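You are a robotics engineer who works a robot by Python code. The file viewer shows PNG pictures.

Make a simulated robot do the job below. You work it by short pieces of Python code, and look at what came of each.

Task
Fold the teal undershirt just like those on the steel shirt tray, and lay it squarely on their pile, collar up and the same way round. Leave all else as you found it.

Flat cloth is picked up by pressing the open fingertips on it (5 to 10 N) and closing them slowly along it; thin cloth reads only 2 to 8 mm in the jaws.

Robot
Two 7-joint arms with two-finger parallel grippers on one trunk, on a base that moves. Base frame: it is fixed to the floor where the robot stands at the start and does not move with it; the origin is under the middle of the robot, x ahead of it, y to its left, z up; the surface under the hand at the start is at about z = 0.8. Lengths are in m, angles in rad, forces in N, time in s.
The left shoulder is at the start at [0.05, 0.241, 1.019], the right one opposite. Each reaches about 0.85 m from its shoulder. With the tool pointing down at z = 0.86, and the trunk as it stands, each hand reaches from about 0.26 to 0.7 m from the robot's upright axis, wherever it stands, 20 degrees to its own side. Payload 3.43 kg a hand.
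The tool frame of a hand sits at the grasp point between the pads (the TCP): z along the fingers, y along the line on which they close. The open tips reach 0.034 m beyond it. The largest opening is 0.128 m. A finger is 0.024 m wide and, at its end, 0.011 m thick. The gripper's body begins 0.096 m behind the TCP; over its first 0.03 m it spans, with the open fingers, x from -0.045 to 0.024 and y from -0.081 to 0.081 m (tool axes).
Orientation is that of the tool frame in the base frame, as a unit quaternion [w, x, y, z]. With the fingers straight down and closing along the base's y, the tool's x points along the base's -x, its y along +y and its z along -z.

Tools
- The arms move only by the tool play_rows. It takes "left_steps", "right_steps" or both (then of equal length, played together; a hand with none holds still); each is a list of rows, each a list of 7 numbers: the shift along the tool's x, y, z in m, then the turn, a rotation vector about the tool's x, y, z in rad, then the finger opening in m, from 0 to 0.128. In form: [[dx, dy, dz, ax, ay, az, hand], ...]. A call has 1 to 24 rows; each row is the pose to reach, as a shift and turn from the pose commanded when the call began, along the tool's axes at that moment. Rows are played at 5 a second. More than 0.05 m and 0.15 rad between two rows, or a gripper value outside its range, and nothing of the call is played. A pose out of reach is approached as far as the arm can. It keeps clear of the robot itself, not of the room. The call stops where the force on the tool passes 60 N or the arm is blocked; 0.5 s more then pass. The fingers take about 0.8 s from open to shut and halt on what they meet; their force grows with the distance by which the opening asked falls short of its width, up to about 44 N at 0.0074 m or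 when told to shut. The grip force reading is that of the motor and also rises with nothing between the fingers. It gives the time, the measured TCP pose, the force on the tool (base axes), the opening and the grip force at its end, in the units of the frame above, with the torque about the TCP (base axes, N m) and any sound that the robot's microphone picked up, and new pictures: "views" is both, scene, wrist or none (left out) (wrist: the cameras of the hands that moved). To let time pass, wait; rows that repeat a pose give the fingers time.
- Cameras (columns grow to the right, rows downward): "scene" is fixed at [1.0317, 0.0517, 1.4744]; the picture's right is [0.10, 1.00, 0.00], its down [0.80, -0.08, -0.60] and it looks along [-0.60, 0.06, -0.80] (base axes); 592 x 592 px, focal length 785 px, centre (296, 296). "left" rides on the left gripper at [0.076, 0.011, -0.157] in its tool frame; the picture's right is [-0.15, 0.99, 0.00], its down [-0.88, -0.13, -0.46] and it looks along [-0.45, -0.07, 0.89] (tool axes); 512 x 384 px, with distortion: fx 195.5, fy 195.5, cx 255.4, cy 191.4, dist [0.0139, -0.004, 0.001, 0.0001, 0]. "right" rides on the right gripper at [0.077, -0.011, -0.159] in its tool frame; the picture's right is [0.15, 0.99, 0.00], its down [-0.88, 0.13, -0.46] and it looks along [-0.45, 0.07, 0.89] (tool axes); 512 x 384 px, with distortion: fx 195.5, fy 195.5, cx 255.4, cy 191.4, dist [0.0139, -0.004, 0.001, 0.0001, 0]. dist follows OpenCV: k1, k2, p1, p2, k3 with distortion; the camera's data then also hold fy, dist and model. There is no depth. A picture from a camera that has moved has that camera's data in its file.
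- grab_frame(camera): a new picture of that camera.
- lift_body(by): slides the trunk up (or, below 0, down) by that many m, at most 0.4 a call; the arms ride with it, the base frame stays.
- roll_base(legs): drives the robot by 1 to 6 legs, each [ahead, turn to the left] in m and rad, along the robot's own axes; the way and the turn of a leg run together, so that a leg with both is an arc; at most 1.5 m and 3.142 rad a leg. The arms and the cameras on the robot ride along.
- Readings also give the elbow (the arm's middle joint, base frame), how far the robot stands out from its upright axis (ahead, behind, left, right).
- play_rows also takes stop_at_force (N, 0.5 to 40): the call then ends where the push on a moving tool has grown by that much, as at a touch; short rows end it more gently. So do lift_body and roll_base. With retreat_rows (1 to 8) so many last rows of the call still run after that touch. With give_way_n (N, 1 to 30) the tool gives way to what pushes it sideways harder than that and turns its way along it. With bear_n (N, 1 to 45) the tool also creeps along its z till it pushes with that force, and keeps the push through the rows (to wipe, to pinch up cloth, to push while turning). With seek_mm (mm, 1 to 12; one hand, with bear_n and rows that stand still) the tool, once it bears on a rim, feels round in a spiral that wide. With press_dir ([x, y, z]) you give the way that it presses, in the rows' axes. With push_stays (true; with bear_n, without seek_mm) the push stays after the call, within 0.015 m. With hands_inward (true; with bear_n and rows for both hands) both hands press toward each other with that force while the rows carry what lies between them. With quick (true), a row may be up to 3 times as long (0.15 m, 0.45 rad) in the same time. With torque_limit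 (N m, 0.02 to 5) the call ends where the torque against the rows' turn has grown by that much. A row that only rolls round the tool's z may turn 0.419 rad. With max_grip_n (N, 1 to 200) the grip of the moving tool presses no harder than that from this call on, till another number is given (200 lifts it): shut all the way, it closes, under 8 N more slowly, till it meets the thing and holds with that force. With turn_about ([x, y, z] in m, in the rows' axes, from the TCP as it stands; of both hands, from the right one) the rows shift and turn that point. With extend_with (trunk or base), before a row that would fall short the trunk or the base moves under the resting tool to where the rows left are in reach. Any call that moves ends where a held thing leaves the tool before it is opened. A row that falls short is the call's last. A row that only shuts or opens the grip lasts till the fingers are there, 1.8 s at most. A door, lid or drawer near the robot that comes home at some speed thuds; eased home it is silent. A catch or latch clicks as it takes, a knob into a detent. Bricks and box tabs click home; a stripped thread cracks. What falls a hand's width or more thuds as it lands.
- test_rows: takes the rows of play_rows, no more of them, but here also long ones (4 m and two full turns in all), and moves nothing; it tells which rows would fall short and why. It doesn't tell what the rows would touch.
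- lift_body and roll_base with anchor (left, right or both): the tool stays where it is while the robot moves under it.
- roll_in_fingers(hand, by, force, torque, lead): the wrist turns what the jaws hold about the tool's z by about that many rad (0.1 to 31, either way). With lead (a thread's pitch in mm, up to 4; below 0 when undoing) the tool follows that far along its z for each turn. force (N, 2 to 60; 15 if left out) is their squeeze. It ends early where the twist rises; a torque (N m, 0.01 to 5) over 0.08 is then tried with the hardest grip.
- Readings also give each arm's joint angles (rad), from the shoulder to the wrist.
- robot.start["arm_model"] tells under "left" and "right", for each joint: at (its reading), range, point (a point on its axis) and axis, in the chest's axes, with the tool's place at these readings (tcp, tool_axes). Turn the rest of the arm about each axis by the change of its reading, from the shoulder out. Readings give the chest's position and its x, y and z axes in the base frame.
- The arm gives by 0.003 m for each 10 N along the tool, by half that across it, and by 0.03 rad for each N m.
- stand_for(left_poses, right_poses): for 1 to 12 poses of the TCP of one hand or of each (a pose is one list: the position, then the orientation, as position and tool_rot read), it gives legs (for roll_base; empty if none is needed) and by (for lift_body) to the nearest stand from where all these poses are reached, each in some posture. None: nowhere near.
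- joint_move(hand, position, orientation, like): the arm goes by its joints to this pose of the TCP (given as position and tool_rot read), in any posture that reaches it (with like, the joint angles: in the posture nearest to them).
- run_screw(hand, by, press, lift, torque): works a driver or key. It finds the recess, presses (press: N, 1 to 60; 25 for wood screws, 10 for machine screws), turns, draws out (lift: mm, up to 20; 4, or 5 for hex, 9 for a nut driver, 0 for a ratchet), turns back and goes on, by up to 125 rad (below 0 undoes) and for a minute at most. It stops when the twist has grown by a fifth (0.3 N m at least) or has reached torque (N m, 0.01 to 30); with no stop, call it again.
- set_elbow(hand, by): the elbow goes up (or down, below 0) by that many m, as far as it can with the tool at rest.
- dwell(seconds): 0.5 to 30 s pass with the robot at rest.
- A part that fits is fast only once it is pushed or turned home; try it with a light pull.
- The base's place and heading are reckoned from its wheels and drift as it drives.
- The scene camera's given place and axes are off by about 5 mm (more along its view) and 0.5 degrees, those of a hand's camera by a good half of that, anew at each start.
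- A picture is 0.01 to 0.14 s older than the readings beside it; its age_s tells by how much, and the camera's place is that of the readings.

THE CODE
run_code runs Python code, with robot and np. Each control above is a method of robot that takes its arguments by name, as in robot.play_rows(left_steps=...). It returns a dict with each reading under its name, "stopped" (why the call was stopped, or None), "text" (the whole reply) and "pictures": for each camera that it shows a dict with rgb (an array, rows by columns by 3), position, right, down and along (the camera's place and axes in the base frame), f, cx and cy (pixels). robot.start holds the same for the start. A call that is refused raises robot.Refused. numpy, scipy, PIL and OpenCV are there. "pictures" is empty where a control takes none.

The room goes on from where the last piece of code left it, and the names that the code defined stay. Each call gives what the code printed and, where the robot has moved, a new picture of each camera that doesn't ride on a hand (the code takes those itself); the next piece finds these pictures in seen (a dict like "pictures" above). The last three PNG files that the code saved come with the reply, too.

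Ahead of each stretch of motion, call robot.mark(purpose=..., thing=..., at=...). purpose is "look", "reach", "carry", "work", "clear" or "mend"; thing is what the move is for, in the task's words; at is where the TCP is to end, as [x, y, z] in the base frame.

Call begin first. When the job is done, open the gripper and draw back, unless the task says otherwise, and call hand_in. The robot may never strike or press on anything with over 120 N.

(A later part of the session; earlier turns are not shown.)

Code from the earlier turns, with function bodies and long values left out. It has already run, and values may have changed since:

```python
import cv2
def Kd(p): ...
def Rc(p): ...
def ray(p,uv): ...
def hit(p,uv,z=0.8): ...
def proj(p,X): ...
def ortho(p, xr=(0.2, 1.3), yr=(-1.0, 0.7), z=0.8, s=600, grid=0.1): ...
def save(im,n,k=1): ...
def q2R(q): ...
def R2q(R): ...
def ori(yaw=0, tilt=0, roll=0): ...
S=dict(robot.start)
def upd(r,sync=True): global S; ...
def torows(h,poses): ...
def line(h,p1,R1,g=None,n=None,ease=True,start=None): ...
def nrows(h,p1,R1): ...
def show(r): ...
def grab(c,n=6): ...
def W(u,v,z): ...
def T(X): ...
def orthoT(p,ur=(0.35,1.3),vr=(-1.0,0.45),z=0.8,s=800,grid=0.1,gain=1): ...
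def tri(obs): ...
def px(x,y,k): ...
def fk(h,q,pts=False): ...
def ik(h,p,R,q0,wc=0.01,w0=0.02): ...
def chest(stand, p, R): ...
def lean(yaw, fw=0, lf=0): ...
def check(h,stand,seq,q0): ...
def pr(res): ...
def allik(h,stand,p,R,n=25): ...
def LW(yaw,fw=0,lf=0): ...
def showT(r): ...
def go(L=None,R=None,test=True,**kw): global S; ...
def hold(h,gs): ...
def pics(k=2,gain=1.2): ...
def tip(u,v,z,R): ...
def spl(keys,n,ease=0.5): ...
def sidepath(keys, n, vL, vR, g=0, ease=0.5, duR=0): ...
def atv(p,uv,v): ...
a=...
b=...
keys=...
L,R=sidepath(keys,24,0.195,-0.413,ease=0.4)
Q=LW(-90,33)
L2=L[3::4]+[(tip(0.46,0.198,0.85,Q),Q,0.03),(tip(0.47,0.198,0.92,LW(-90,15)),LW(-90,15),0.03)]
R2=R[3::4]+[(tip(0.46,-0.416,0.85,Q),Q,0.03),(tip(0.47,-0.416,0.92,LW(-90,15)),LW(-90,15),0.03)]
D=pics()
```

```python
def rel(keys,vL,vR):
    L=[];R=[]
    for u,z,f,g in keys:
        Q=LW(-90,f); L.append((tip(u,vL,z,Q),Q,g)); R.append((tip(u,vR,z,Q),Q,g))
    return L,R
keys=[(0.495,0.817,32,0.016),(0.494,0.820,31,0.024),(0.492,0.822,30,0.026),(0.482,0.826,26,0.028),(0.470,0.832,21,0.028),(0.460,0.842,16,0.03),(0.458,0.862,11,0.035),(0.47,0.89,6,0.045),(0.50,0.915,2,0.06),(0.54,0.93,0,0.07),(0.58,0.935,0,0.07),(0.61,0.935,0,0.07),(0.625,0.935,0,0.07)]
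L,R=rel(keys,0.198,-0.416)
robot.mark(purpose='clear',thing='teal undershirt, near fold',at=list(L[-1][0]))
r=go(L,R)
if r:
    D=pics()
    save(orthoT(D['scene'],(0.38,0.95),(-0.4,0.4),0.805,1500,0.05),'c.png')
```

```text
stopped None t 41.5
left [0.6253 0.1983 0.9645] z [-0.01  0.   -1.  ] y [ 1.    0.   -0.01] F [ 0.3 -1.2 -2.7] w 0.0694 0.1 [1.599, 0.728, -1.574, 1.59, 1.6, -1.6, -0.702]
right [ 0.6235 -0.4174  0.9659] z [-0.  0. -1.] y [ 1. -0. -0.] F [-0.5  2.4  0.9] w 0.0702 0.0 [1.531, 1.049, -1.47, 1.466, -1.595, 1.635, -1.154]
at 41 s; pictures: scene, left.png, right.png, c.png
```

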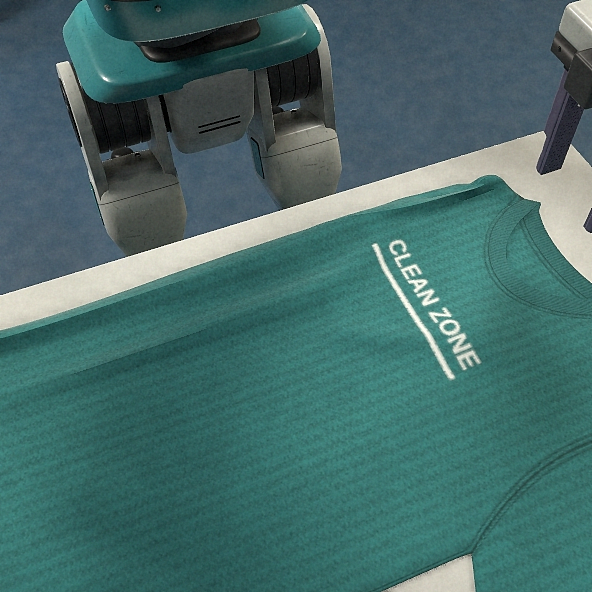

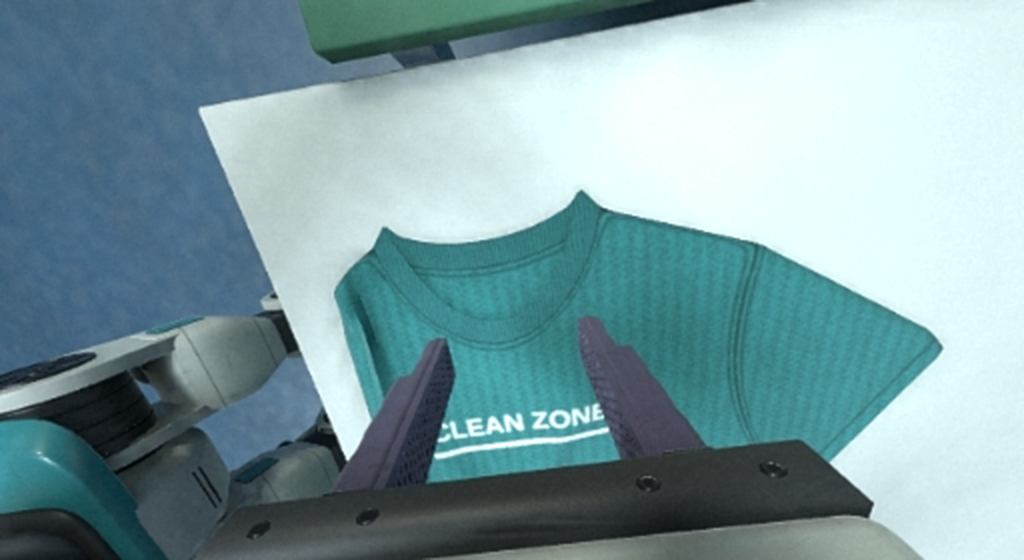

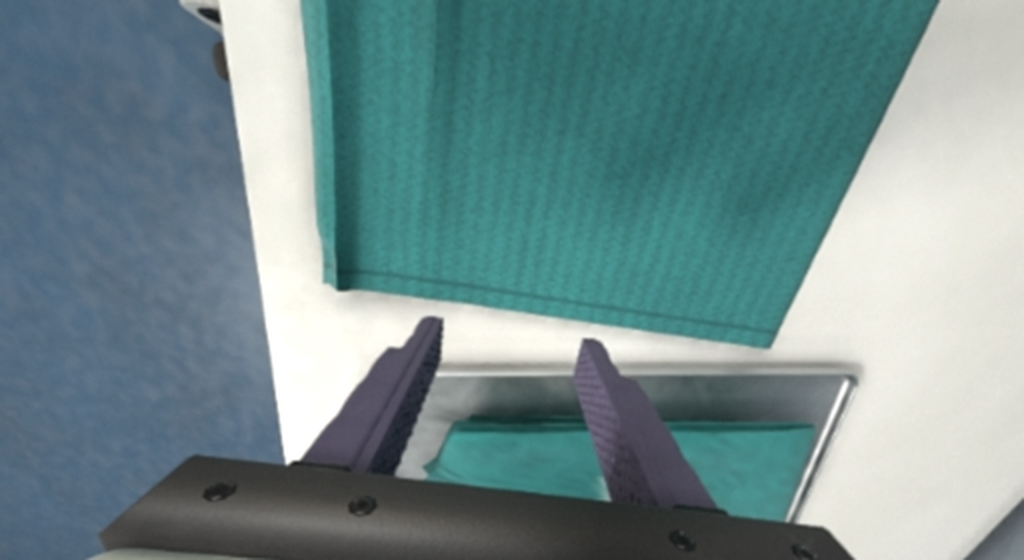

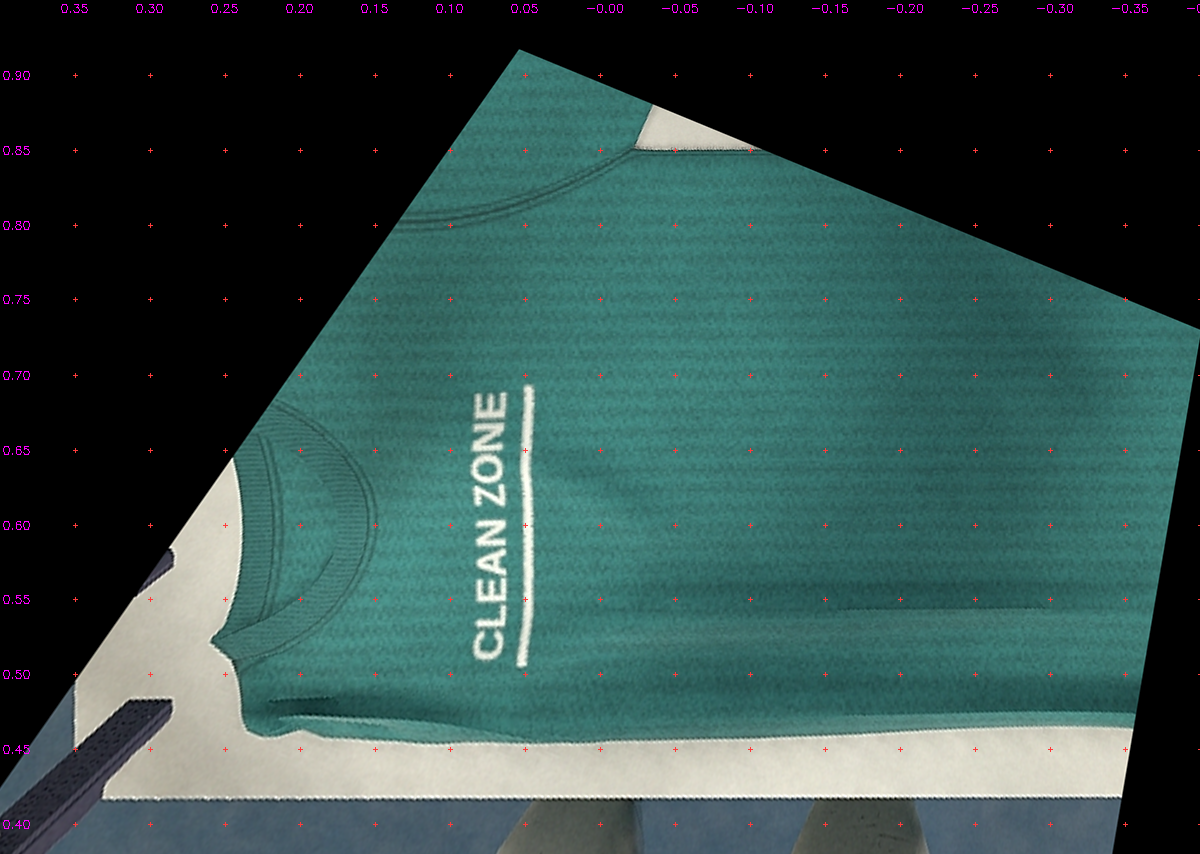

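```python
D4=D
save(np.hstack([orthoT(D['left'],(0.40,1.02),(-0.02,0.32),0.807,1700,0.05,1.5),orthoT(D['right'],(0.40,1.02),(-0.5,-0.2),0.807,1700,0.05,1.4)]),'a.png')
a=cv2.resize(np.clip(D['left']['rgb'][100:240,140:280]*1.8,0,255).astype(np.uint8),None,fx=5,fy=5,interpolation=cv2.INTER_CUBIC)
b=cv2.resize(np.clip(D['right']['rgb'][30:170,130:270]*1.6,0,255).astype(np.uint8),None,fx=5,fy=5,interpolation=cv2.INTER_CUBIC)
save(np.hstack([a,b]),'b.png')
save(np.clip(D['scene']['rgb'][150:330,320:592]*1.6,0,255).astype(np.uint8),'c.png',5)
```

```text
at 41 s; pictures: a.png, b.png, c.png
```

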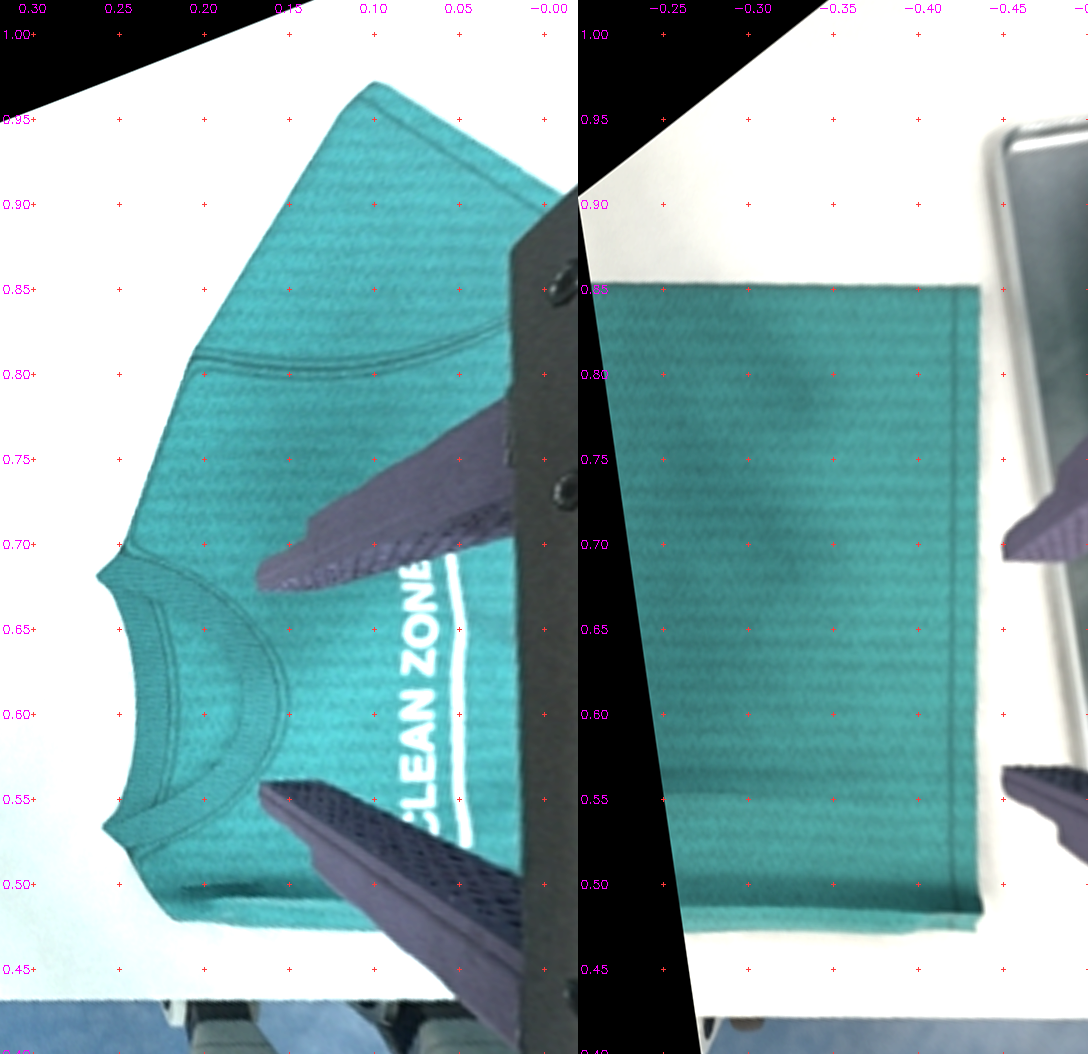

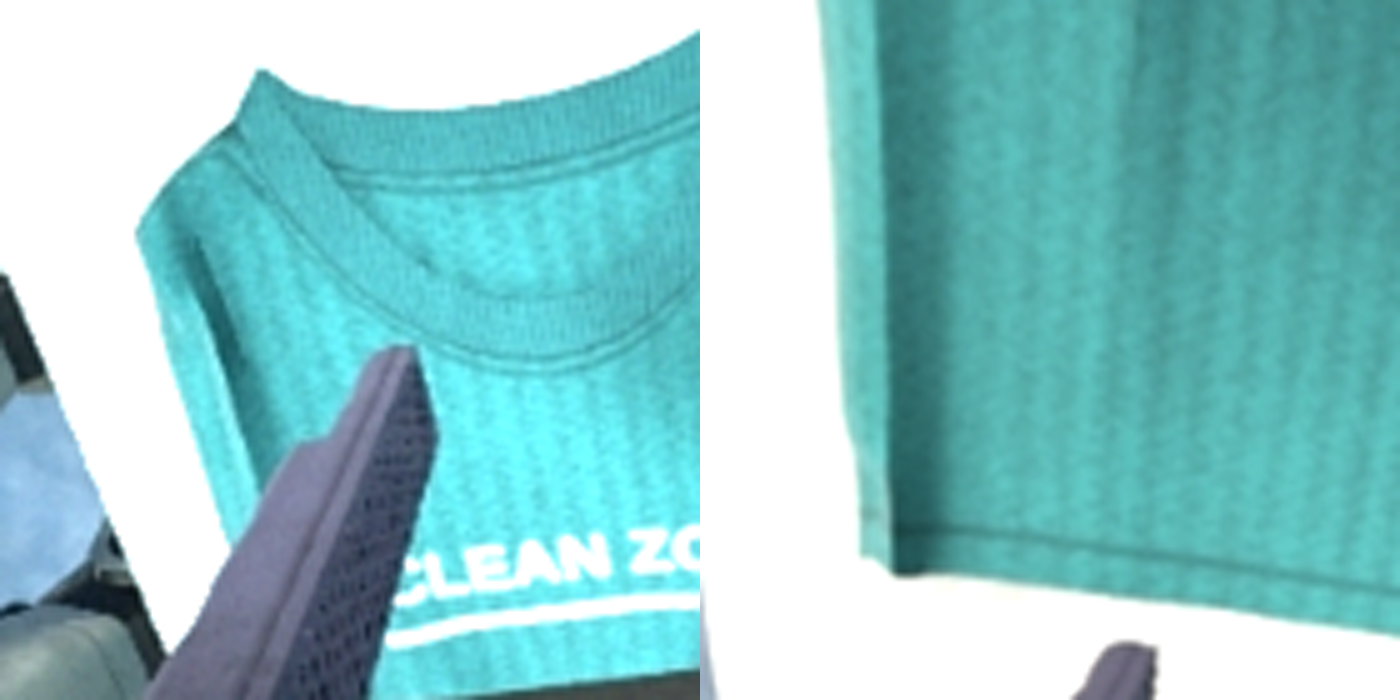

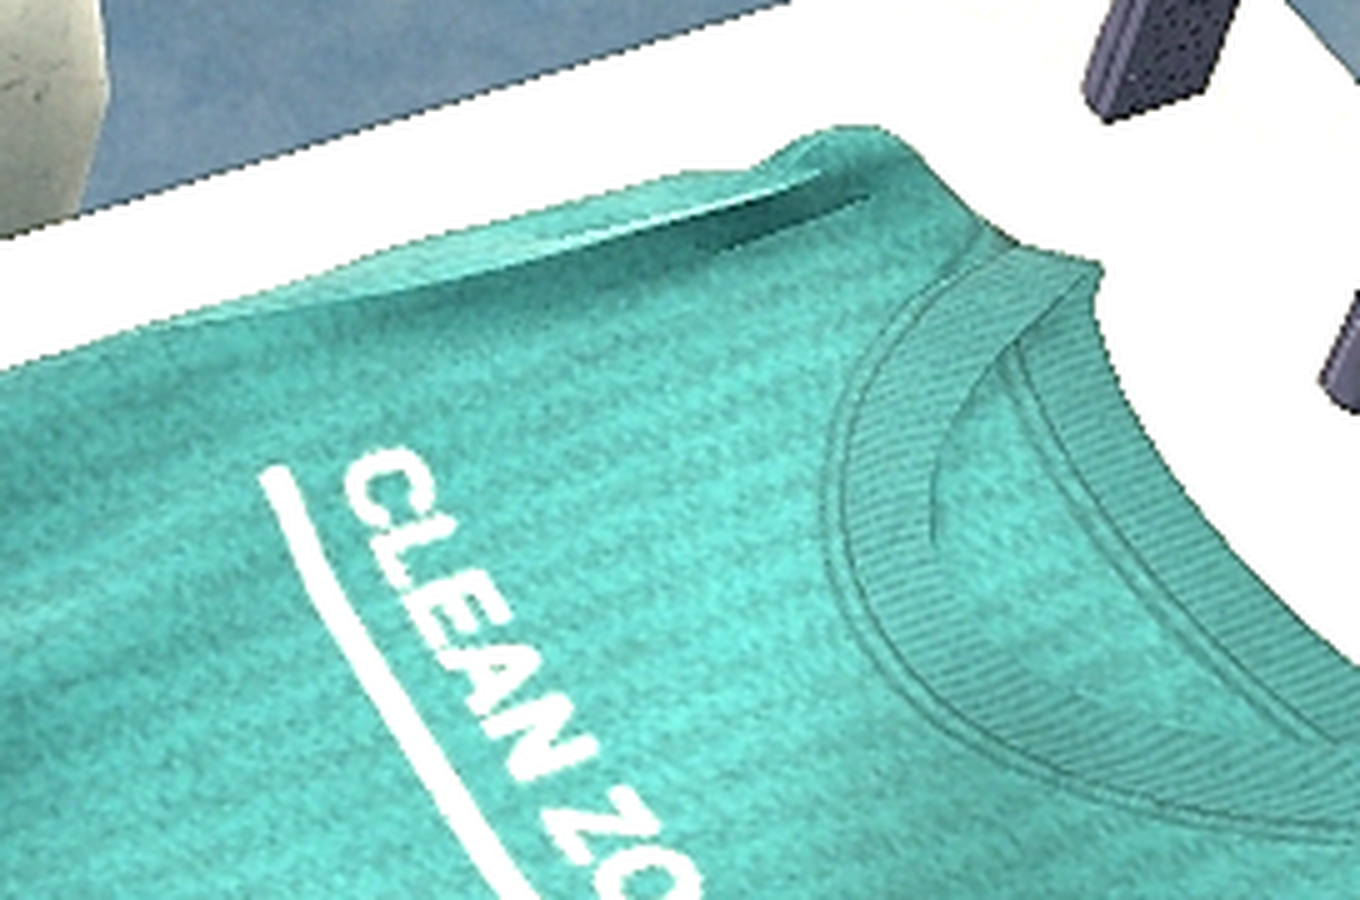

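```python
def uz(obs):
    A=[];b=[]
    for p,uv in obs:
        d=T(ray(p,[uv])[0]); o=T(p['position']); n=np.array([-d[2],d[0]]); n/=np.linalg.norm(n); A.append(n); b.append(n@o[[0,2]])
    return np.linalg.lstsq(np.array(A),np.array(b),rcond=None)[0].round(3)
print('chest',T(S['chest position']))
print('skirt front',uz([(D['scene'],(130,98)),(D['left'],px(130,497,2))]),uz([(D['scene'],(270,65)),(D['left'],px(165,548,2))]))
print('pelvis front',uz([(D['scene'],(220,124)),(D['left'],px(207,489,2))]))
save(np.clip(D['left']['rgb'][130:384,0:200]*2.0,0,255).astype(np.uint8),'a.png',4)
def tp(u,v,z,f):
    Q=lean(-90,f); return (np.array([u,v,z])-Q.apply([0,0,0.034]),Q)
for su in (0.215,0.235):
  for h,v in (('left',0.195),('right',-0.413)):
    stand=(su,-0.018,-0.5,1.189)
    seq=[tp(0.752,v,0.802,0),tp(0.62,v,0.95,0),tp(0.49,v,1.035,0),tp(0.58,v,0.94,-12),tp(0.722,v,0.815,-25),tp(0.76,v,0.84,-10)]
    print(stand,h); pr(check(h,stand,seq,S[h+'_joint angles']))
```

```text
chest [ 0.12247701 -0.01805664  1.1884    ]
skirt front [-0.042  0.647] [0.053 0.718]
pelvis front [-0.518  0.121]
(0.215, -0.018, -0.5, 1.189) left
     0.0 0.63 [ 1.36  0.62 -1.61  1.36  1.43 -1.38 -0.81]
     0.0 0.47 [ 1.77  0.92 -1.7   2.03  1.69 -1.54 -0.46]
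     0.0 0.09 [ 2.09  1.07 -1.62  2.42  2.05 -1.65 -0.2 ]
     0.0 0.42 [ 1.78  0.89 -1.77  1.97  1.86 -1.58 -0.5 ]
     0.0 0.29 [ 1.4   0.32 -1.72  0.73  1.79 -1.71 -1.15]
     0.0 0.46 [ 1.46  0.48 -1.66  1.06  1.65 -1.55 -0.98]
(0.215, -0.018, -0.5, 1.189) right
     0.0 0.68 [ 1.36  0.88 -1.61  1.2  -1.62  1.33 -1.25]
     0.0 0.37 [ 1.68  1.32 -1.6   1.89 -1.52  1.64 -1.01]
     0.0 0.12 [ 1.3   1.65 -0.86  2.26 -1.26  1.89 -0.92]
     0.0 0.25 [ 1.71  1.27 -1.69  1.83 -1.42  1.75 -1.02]
     0.0 0.26 [ 1.39  0.43 -1.77  0.38 -1.4   1.75 -1.64]
     0.0 0.47 [ 1.49  0.68 -1.73  0.86 -1.45  1.54 -1.41]
(0.235, -0.018, -0.5, 1.189) left
     0.0 0.63 [ 1.36  0.67 -1.62  1.47  1.42 -1.37 -0.75]
     0.0 0.4 [ 1.77  0.95 -1.7   2.11  1.69 -1.54 -0.41]
     0.0 0.03 [ 2.1   1.09 -1.59  2.48  2.08 -1.65 -0.15]
     0.0 0.43 [ 1.78  0.92 -1.77  2.05  1.86 -1.58 -0.45]
     0.0 0.33 [ 1.41  0.41 -1.74  0.92  1.81 -1.68 -1.06]
     0.0 0.48 [ 1.47  0.54 -1.68  1.19  1.66 -1.53 -0.91]
(0.235, -0.018, -0.5, 1.189) right
     0.0 0.68 [ 1.35  0.94 -1.61  1.32 -1.64  1.33 -1.2 ]
     0.0 0.36 [ 1.64  1.38 -1.54  1.97 -1.52  1.65 -0.99]
     0.0 0.2 [ 0.68  1.99 -0.4   2.31 -1.12  1.58 -1.05]
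     0.0 0.44 [-0.53  2.12  0.28  1.91 -1.1   1.33 -1.13]
     0.049 0.0 [-1.15  2.57  0.33  1.24 -0.68  1.19 -1.49]
     0.017 0.0 [-1.15  2.57  0.38  1.19 -0.72  1.08 -1.48]
at 41 s; pictures: a.png
```

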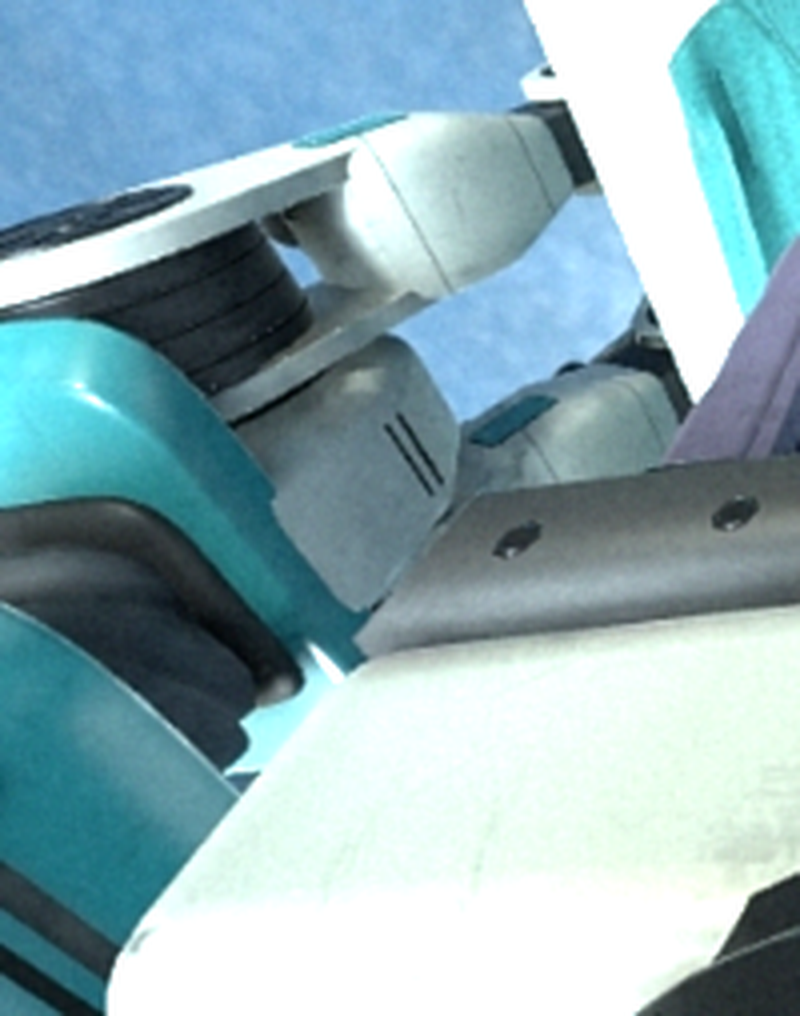

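```python
def lp(x,y): return (px(x,y,4)[0],130+px(x,y,4)[1])
save(np.clip(D['scene']['rgb'][0:260,40:360]*1.8,0,255).astype(np.uint8),'a.png',4)
for n,o in {'slots':[(D['scene'],(220,124)),(D['left'],lp(413,455))],
            'notch left end':[(D['scene'],(243,73)),(D['left'],lp(273,497))],
            'thigh seam':[(D['scene'],(305,143)),(D['left'],lp(405,215))]}.items():
    X,e=tri(o); print(n,(T(X)-[0.1225,-0.018,0]).round(3),round(e,4))
```

```text
slots [ 0.055 -0.003  0.732] 0.0064
notch left end [0.052 0.036 0.806] 0.005
thigh seam [0.05  0.131 0.643] 0.0085
at 41 s; pictures: a.png
```

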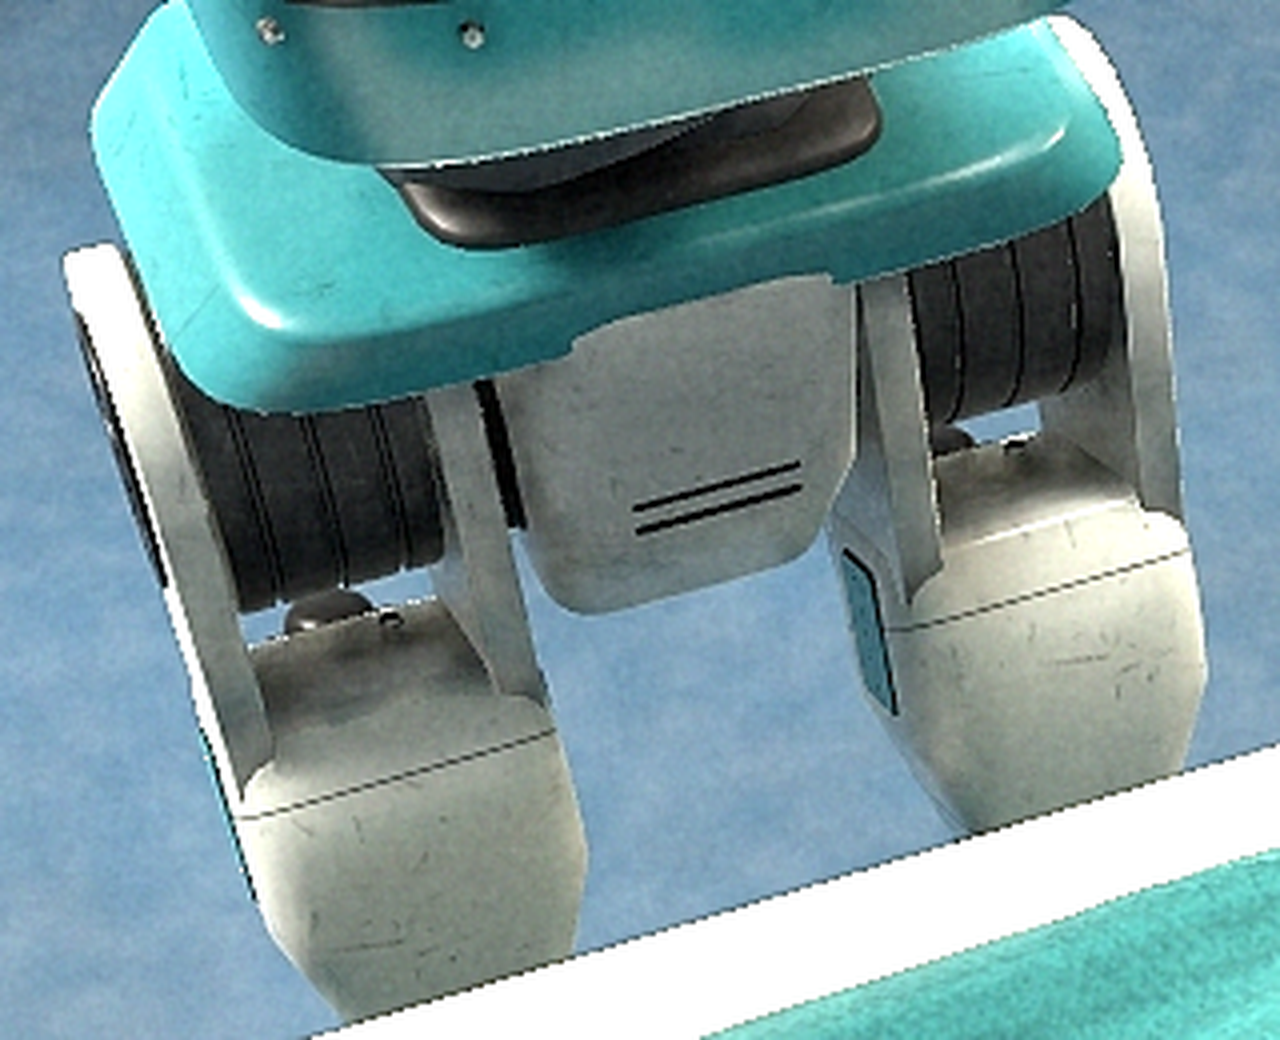

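```python
robot.mark(purpose='reach',thing='teal undershirt, far fold line',at=list(W(0.715,0.198,0.965)))
r=robot.roll_base(legs=[[0.088,0]]); upd(r); showT(r); print(T(r['chest position']),r['robot x, y, heading'])
D=pics()
save(np.hstack([orthoT(D['left'],(0.40,1.02),(-0.02,0.32),0.807,1700,0.05,1.5),orthoT(D['right'],(0.40,1.02),(-0.5,-0.2),0.807,1700,0.05,1.4)]),'a.png')
keys=[(0.752,0.81,0),(0.72,0.87,0),(0.62,0.96,0),(0.54,1.02,0),(0.49,1.035,0),(0.53,1.0,-3),(0.58,0.94,-10),(0.635,0.88,-16),(0.722,0.815,-22),(0.76,0.84,-8)]
L,R=rel([k+(0.07,) for k in keys],0.197,-0.415)
print(robot.test_rows(left_steps=torows('left',L),right_steps=torows('right',R))['text'])
```

```text
stopped None t 42.9
left [0.7127 0.1969 0.9637] z [-0.01  0.01 -1.  ] y [ 1.   -0.   -0.01] F [ 0.3 -0.1 -1.8] w 0.0694 0.1 [1.599, 0.728, -1.574, 1.593, 1.597, -1.597, -0.698]
right [ 0.7099 -0.4181  0.9658] z [ 0.  0. -1.] y [ 1.   -0.01  0.  ] F [0.6 4.  1.9] w 0.0702 0.1 [1.531, 1.051, -1.47, 1.471, -1.597, 1.634, -1.152]
[ 0.20970625 -0.0182302   1.1884    ] [0.207, 0.0393, 0.288]
every row is in reach
at 43 s; pictures: scene, left.png, right.png, a.png
```

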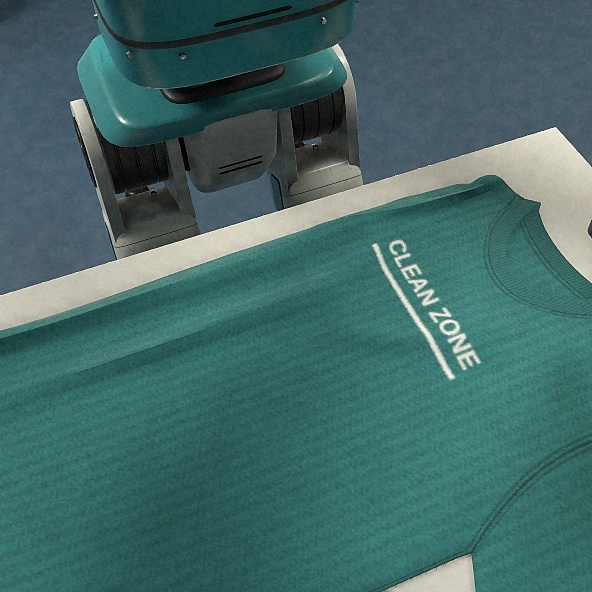

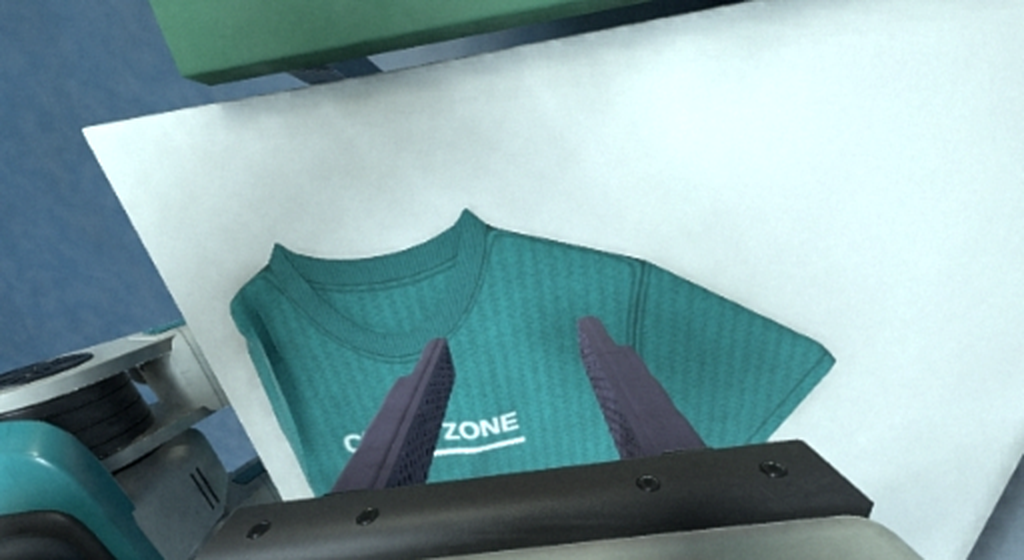

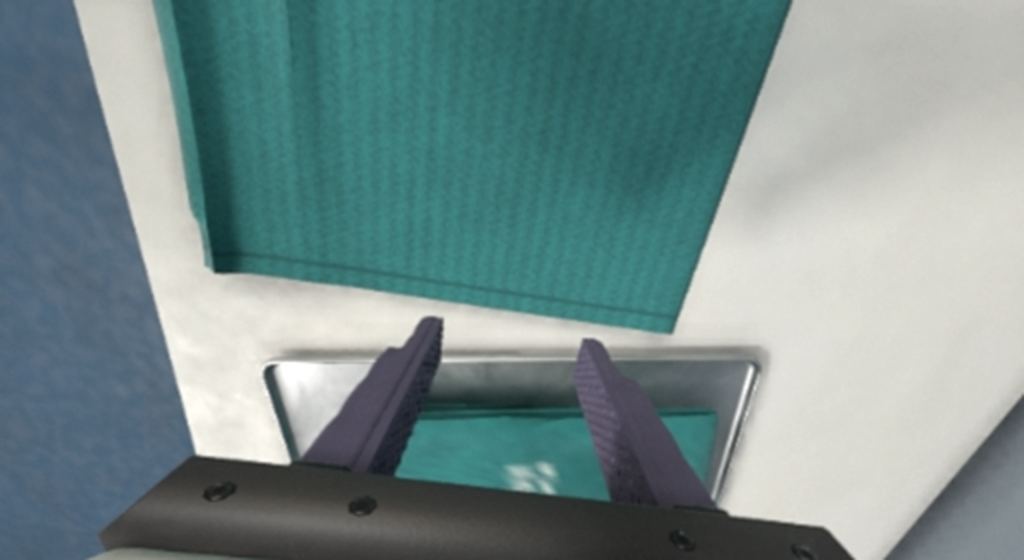

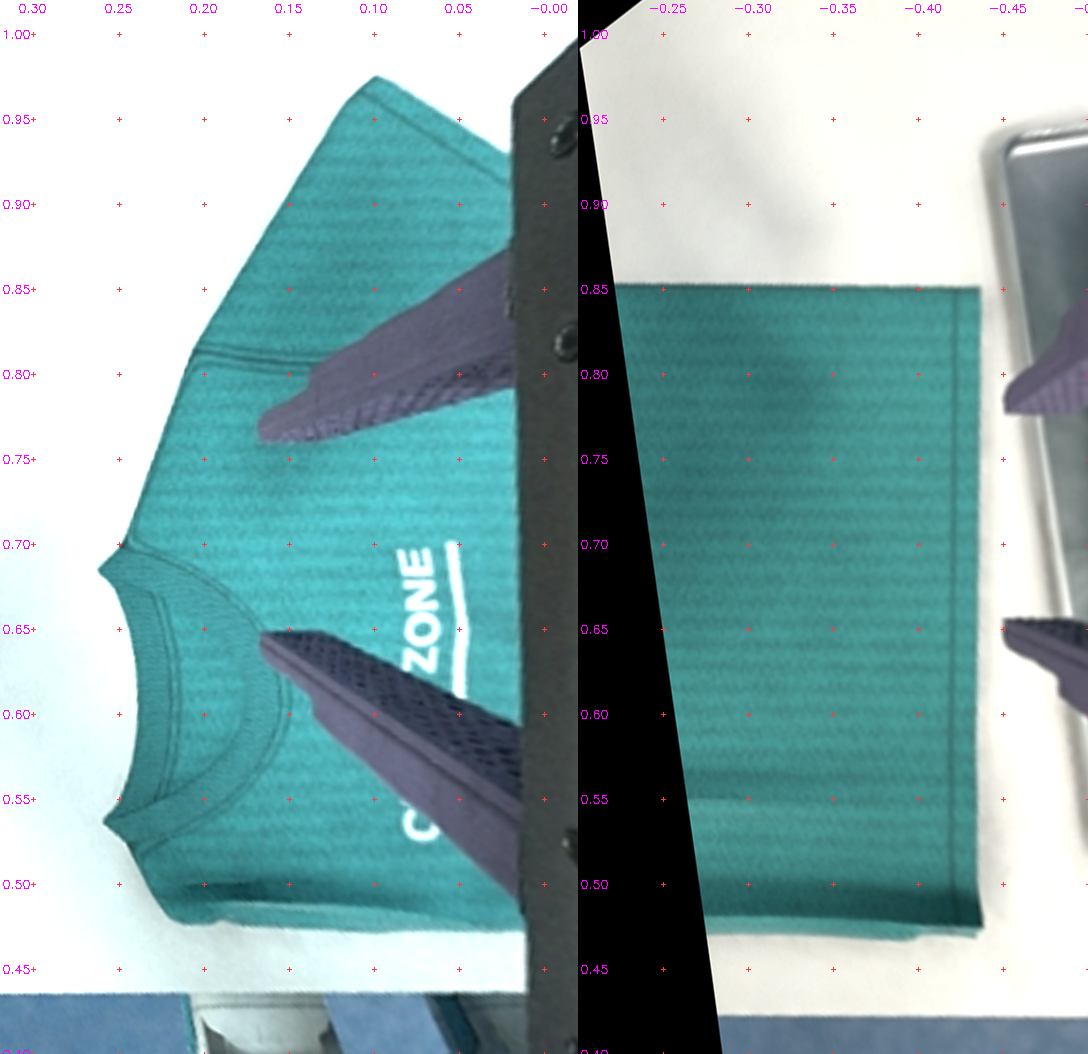

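```python
pL=W(0.754,0.196,0.846); pR=W(0.752,-0.414,0.846)
robot.mark(purpose='reach',thing='teal undershirt, far fold line',at=list(W(0.754,0.196,0.837)))
r=go(L=line('left',pL,LW(-90),0.06,n=6),R=line('right',pR,LW(-90),0.06,n=6))
gs=[0.06]*6+list(np.linspace(0.06,0,11)[1:])
robot.mark(purpose='work',thing='teal undershirt, pinch on the far fold line',at=list(W(0.754,0.196,0.837)))
r=go(L=hold('left',gs),R=hold('right',gs),test=False,bear_n=7)
D=pics()
```

```text
stopped None t 44.5
left [0.7542 0.1957 0.8456] z [-0.01  0.   -1.  ] y [ 1.   -0.   -0.01] F [-0.8 -0.1 -2.1] w 0.0595 0.0 [1.407, 0.6, -1.649, 1.323, 1.482, -1.375, -0.827]
right [ 0.7518 -0.4138  0.8458] z [-0.  0. -1.] y [ 1.  0. -0.] F [-0.4  3.1  0.9] w 0.0602 0.1 [1.328, 0.871, -1.518, 1.185, -1.667, 1.391, -1.262]
stopped None t 56.2
left [0.7546 0.1954 0.8364] z [ 0.01 -0.01 -1.  ] y [ 1.   -0.    0.01] F [-0.6 -0.5  7.2] w 0.0072 7.7 [1.382, 0.6, -1.642, 1.318, 1.463, -1.351, -0.831]
right [ 0.7518 -0.4135  0.8364] z [ 0.  0. -1.] y [1. 0. 0.] F [-0.2  3.2  6.9] w 0.0056 5.7 [1.309, 0.862, -1.517, 1.169, -1.67, 1.37, -1.269]
at 56 s; pictures: scene, left.png, right.png
```

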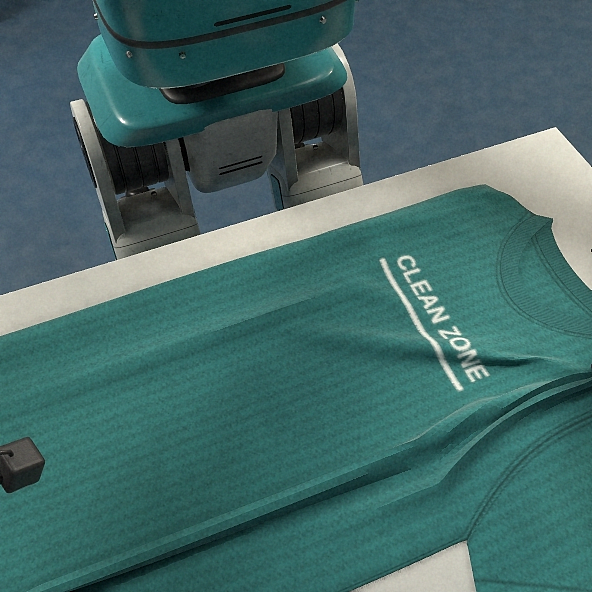

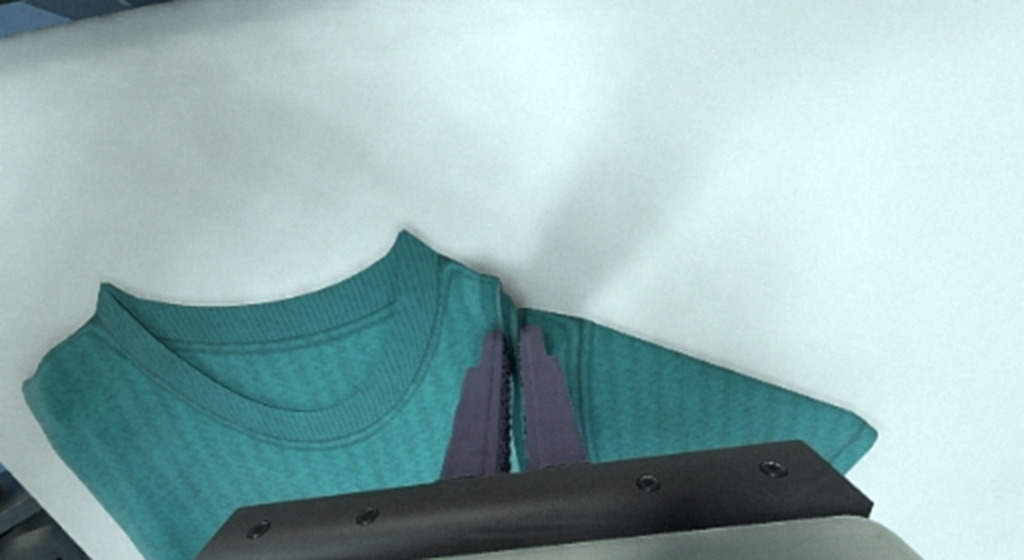

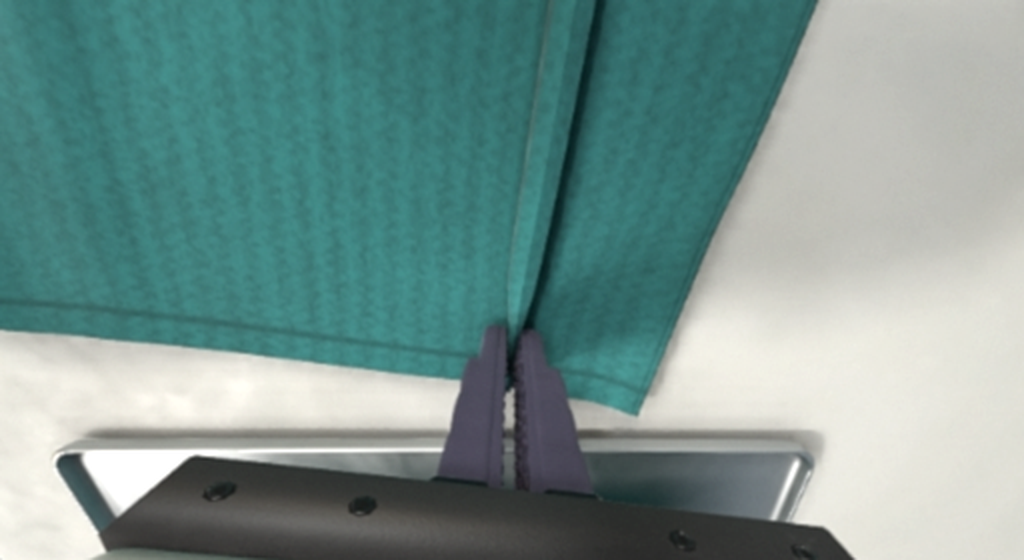

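```python
save(orthoT(D['scene'],(0.38,0.95),(-0.4,0.4),0.805,1500,0.05,1.4),'c.png')
save(np.hstack([orthoT(D['left'],(0.40,1.02),(0.08,0.32),0.807,1700,0.05,1.5),orthoT(D['right'],(0.40,1.02),(-0.5,-0.26),0.807,1700,0.05,1.4)]),'a.png')
```

```text
at 56 s; pictures: c.png, a.png
```

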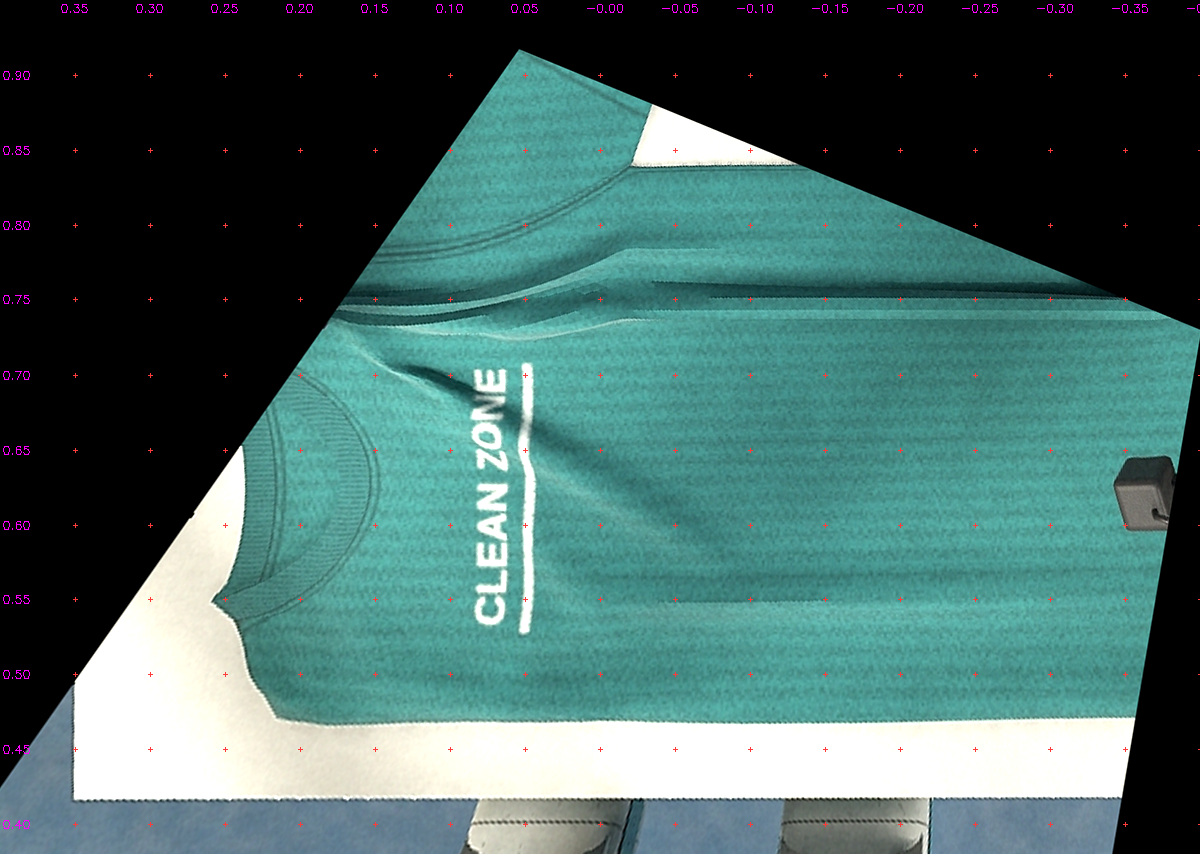

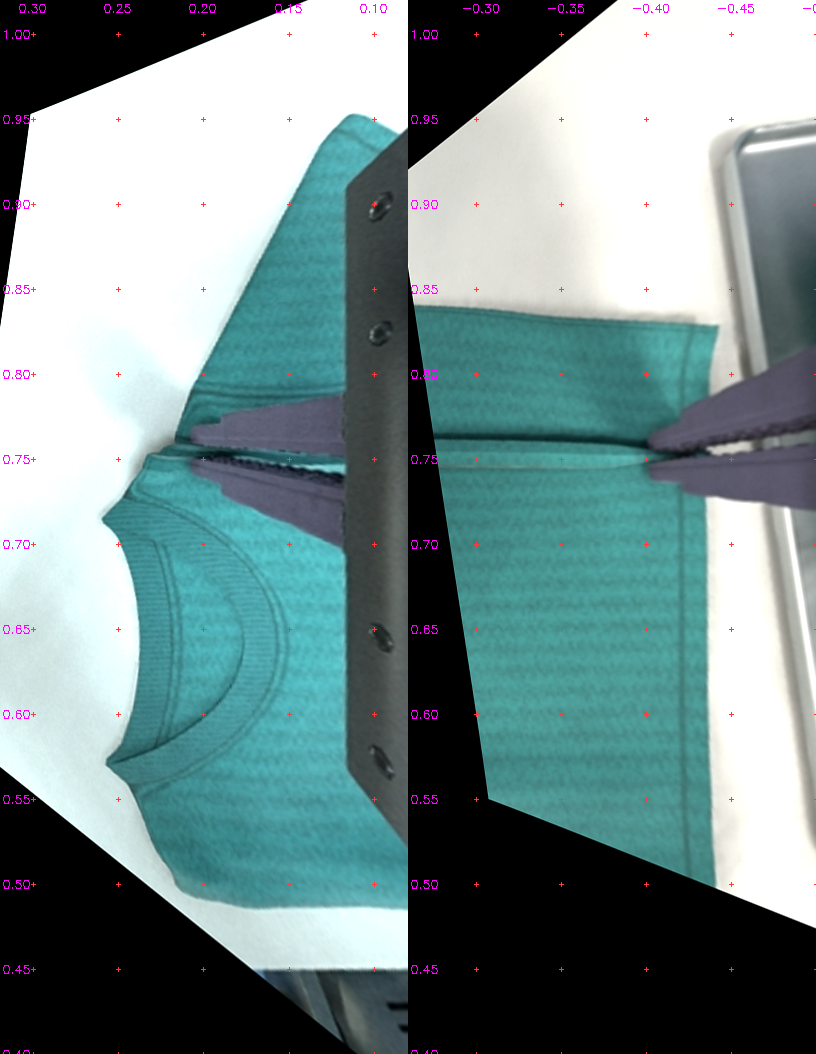

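```python
L,R=sidepath([(0.754,0,0.803,0,0),(0.743,0,0.83,0,0.001),(0.68,0,0.897,0,0.002),(0.585,0,0.983,0,0.003),(0.52,0,1.032,0,0.003),(0.487,0,1.046,0,0.003)],22,0.1955,-0.4135,duR=-0.002)
robot.mark(purpose='work',thing='teal undershirt, fold the far side under',at=list(L[-1][0]))
r=go(L,R)
if r: D=pics()
```

```text
stopped None t 61.1
left [0.4882 0.1973 1.076 ] z [-0.    0.01 -1.  ] y [ 1. -0. -0.] F [-0.6 -0.6 -3.4] w 0.007 7.2 [1.864, 1.051, -1.346, 2.393, 2.032, -1.789, -0.155]
right [ 0.486  -0.4156  1.0758] z [ 0.  0. -1.] y [ 1. -0.  0.] F [ 0.8  4.3 -0.2] w 0.0034 44.3 [1.663, 1.63, -1.178, 2.238, -1.258, 1.948, -0.906]
at 62 s; pictures: scene, left.png, right.png
```

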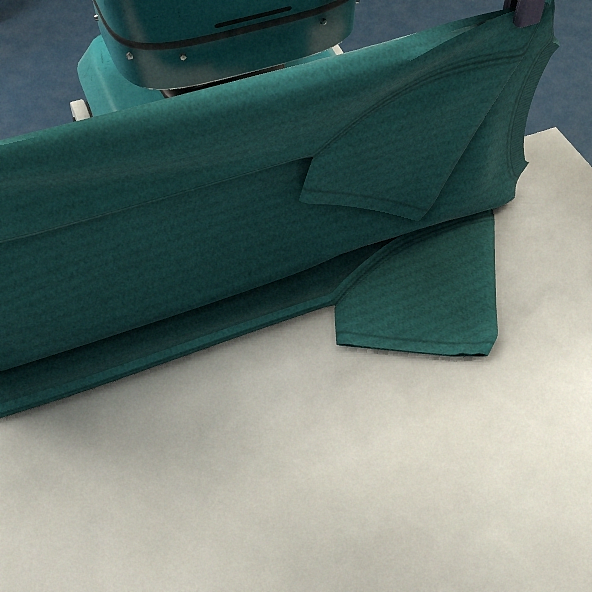

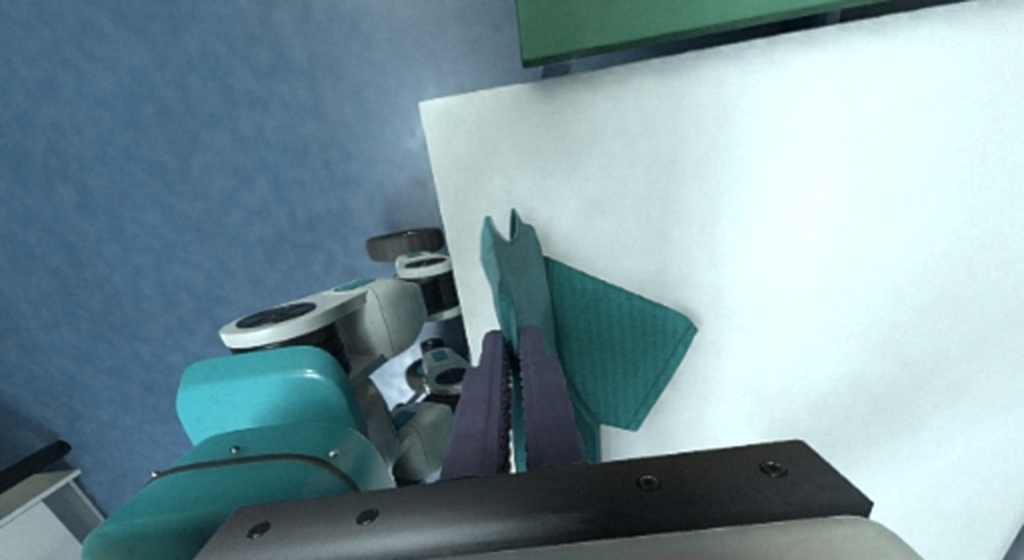

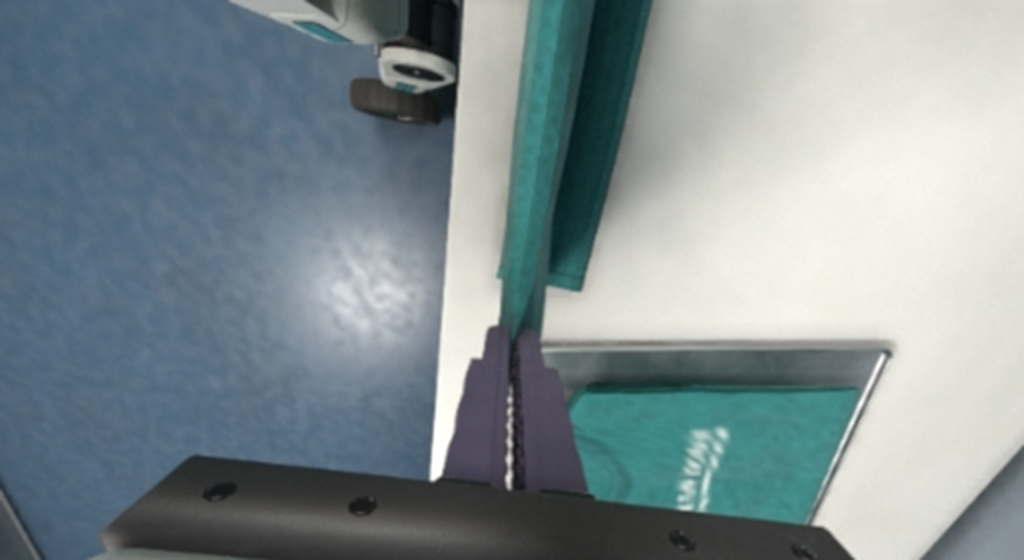

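```python
D5=D
def atu(p,uv,u):
    d=T(ray(p,[uv])[0]); o=T(p['position']); return (o+d*(u-o[0])/d[0]).round(3)
for n,uv in (('sleeve tip',(418,219)),('cuff low',(300,201)),('armpit',(311,157)),('flap edge L',(0,242))):
    print(n,[atu(D['scene'],uv,u) for u in (0.48,0.50,0.52)])
print('near flap',T(hit(D['scene'],[(489,354),(336,344),(335,305),(0,415),(0,371),(250,295),(494,210)],0.805)).round(3))
print('right cam',T(hit(D['right'],[px(580,290,2),px(497,276,2),px(548,286,2)],0.805)).round(3))
save(np.clip(D['scene']['rgb'][0:380,250:592]*2.0,0,255).astype(np.uint8),'a.png',3)
a=cv2.resize(np.clip(D['left']['rgb'][90:230,220:360]*1.8,0,255).astype(np.uint8),None,fx=5,fy=5,interpolation=cv2.INTER_CUBIC)
b=cv2.resize(np.clip(D['right']['rgb'][70:210,200:340]*1.6,0,255).astype(np.uint8),None,fx=5,fy=5,interpolation=cv2.INTER_CUBIC)
save(np.hstack([a,b]),'b.png')
```

```text
sleeve tip [array([0.48 , 0.124, 0.79 ]), array([0.5  , 0.109, 0.816]), array([0.52 , 0.095, 0.842])]
cuff low [array([ 0.48 , -0.027,  0.88 ]), array([ 0.5  , -0.035,  0.903]), array([ 0.52 , -0.044,  0.926])]
armpit [array([ 0.48 , -0.015,  0.938]), array([ 0.5  , -0.024,  0.958]), array([ 0.52 , -0.033,  0.979])]
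flap edge L [array([ 0.48 , -0.317,  0.943]), array([ 0.5  , -0.314,  0.964]), array([ 0.52 , -0.311,  0.984])]
near flap [[ 0.682  0.096  0.805]
 [ 0.612 -0.042  0.805]
 [ 0.567 -0.023  0.805]
 [ 0.564 -0.372  0.805]
 [ 0.514 -0.364  0.805]
 [ 0.52  -0.101  0.805]
 [ 0.513  0.203  0.805]]
right cam [[ 0.565 -0.432  0.805]
 [ 0.472 -0.43   0.805]
 [ 0.529 -0.433  0.805]]
at 62 s; pictures: a.png, b.png
```

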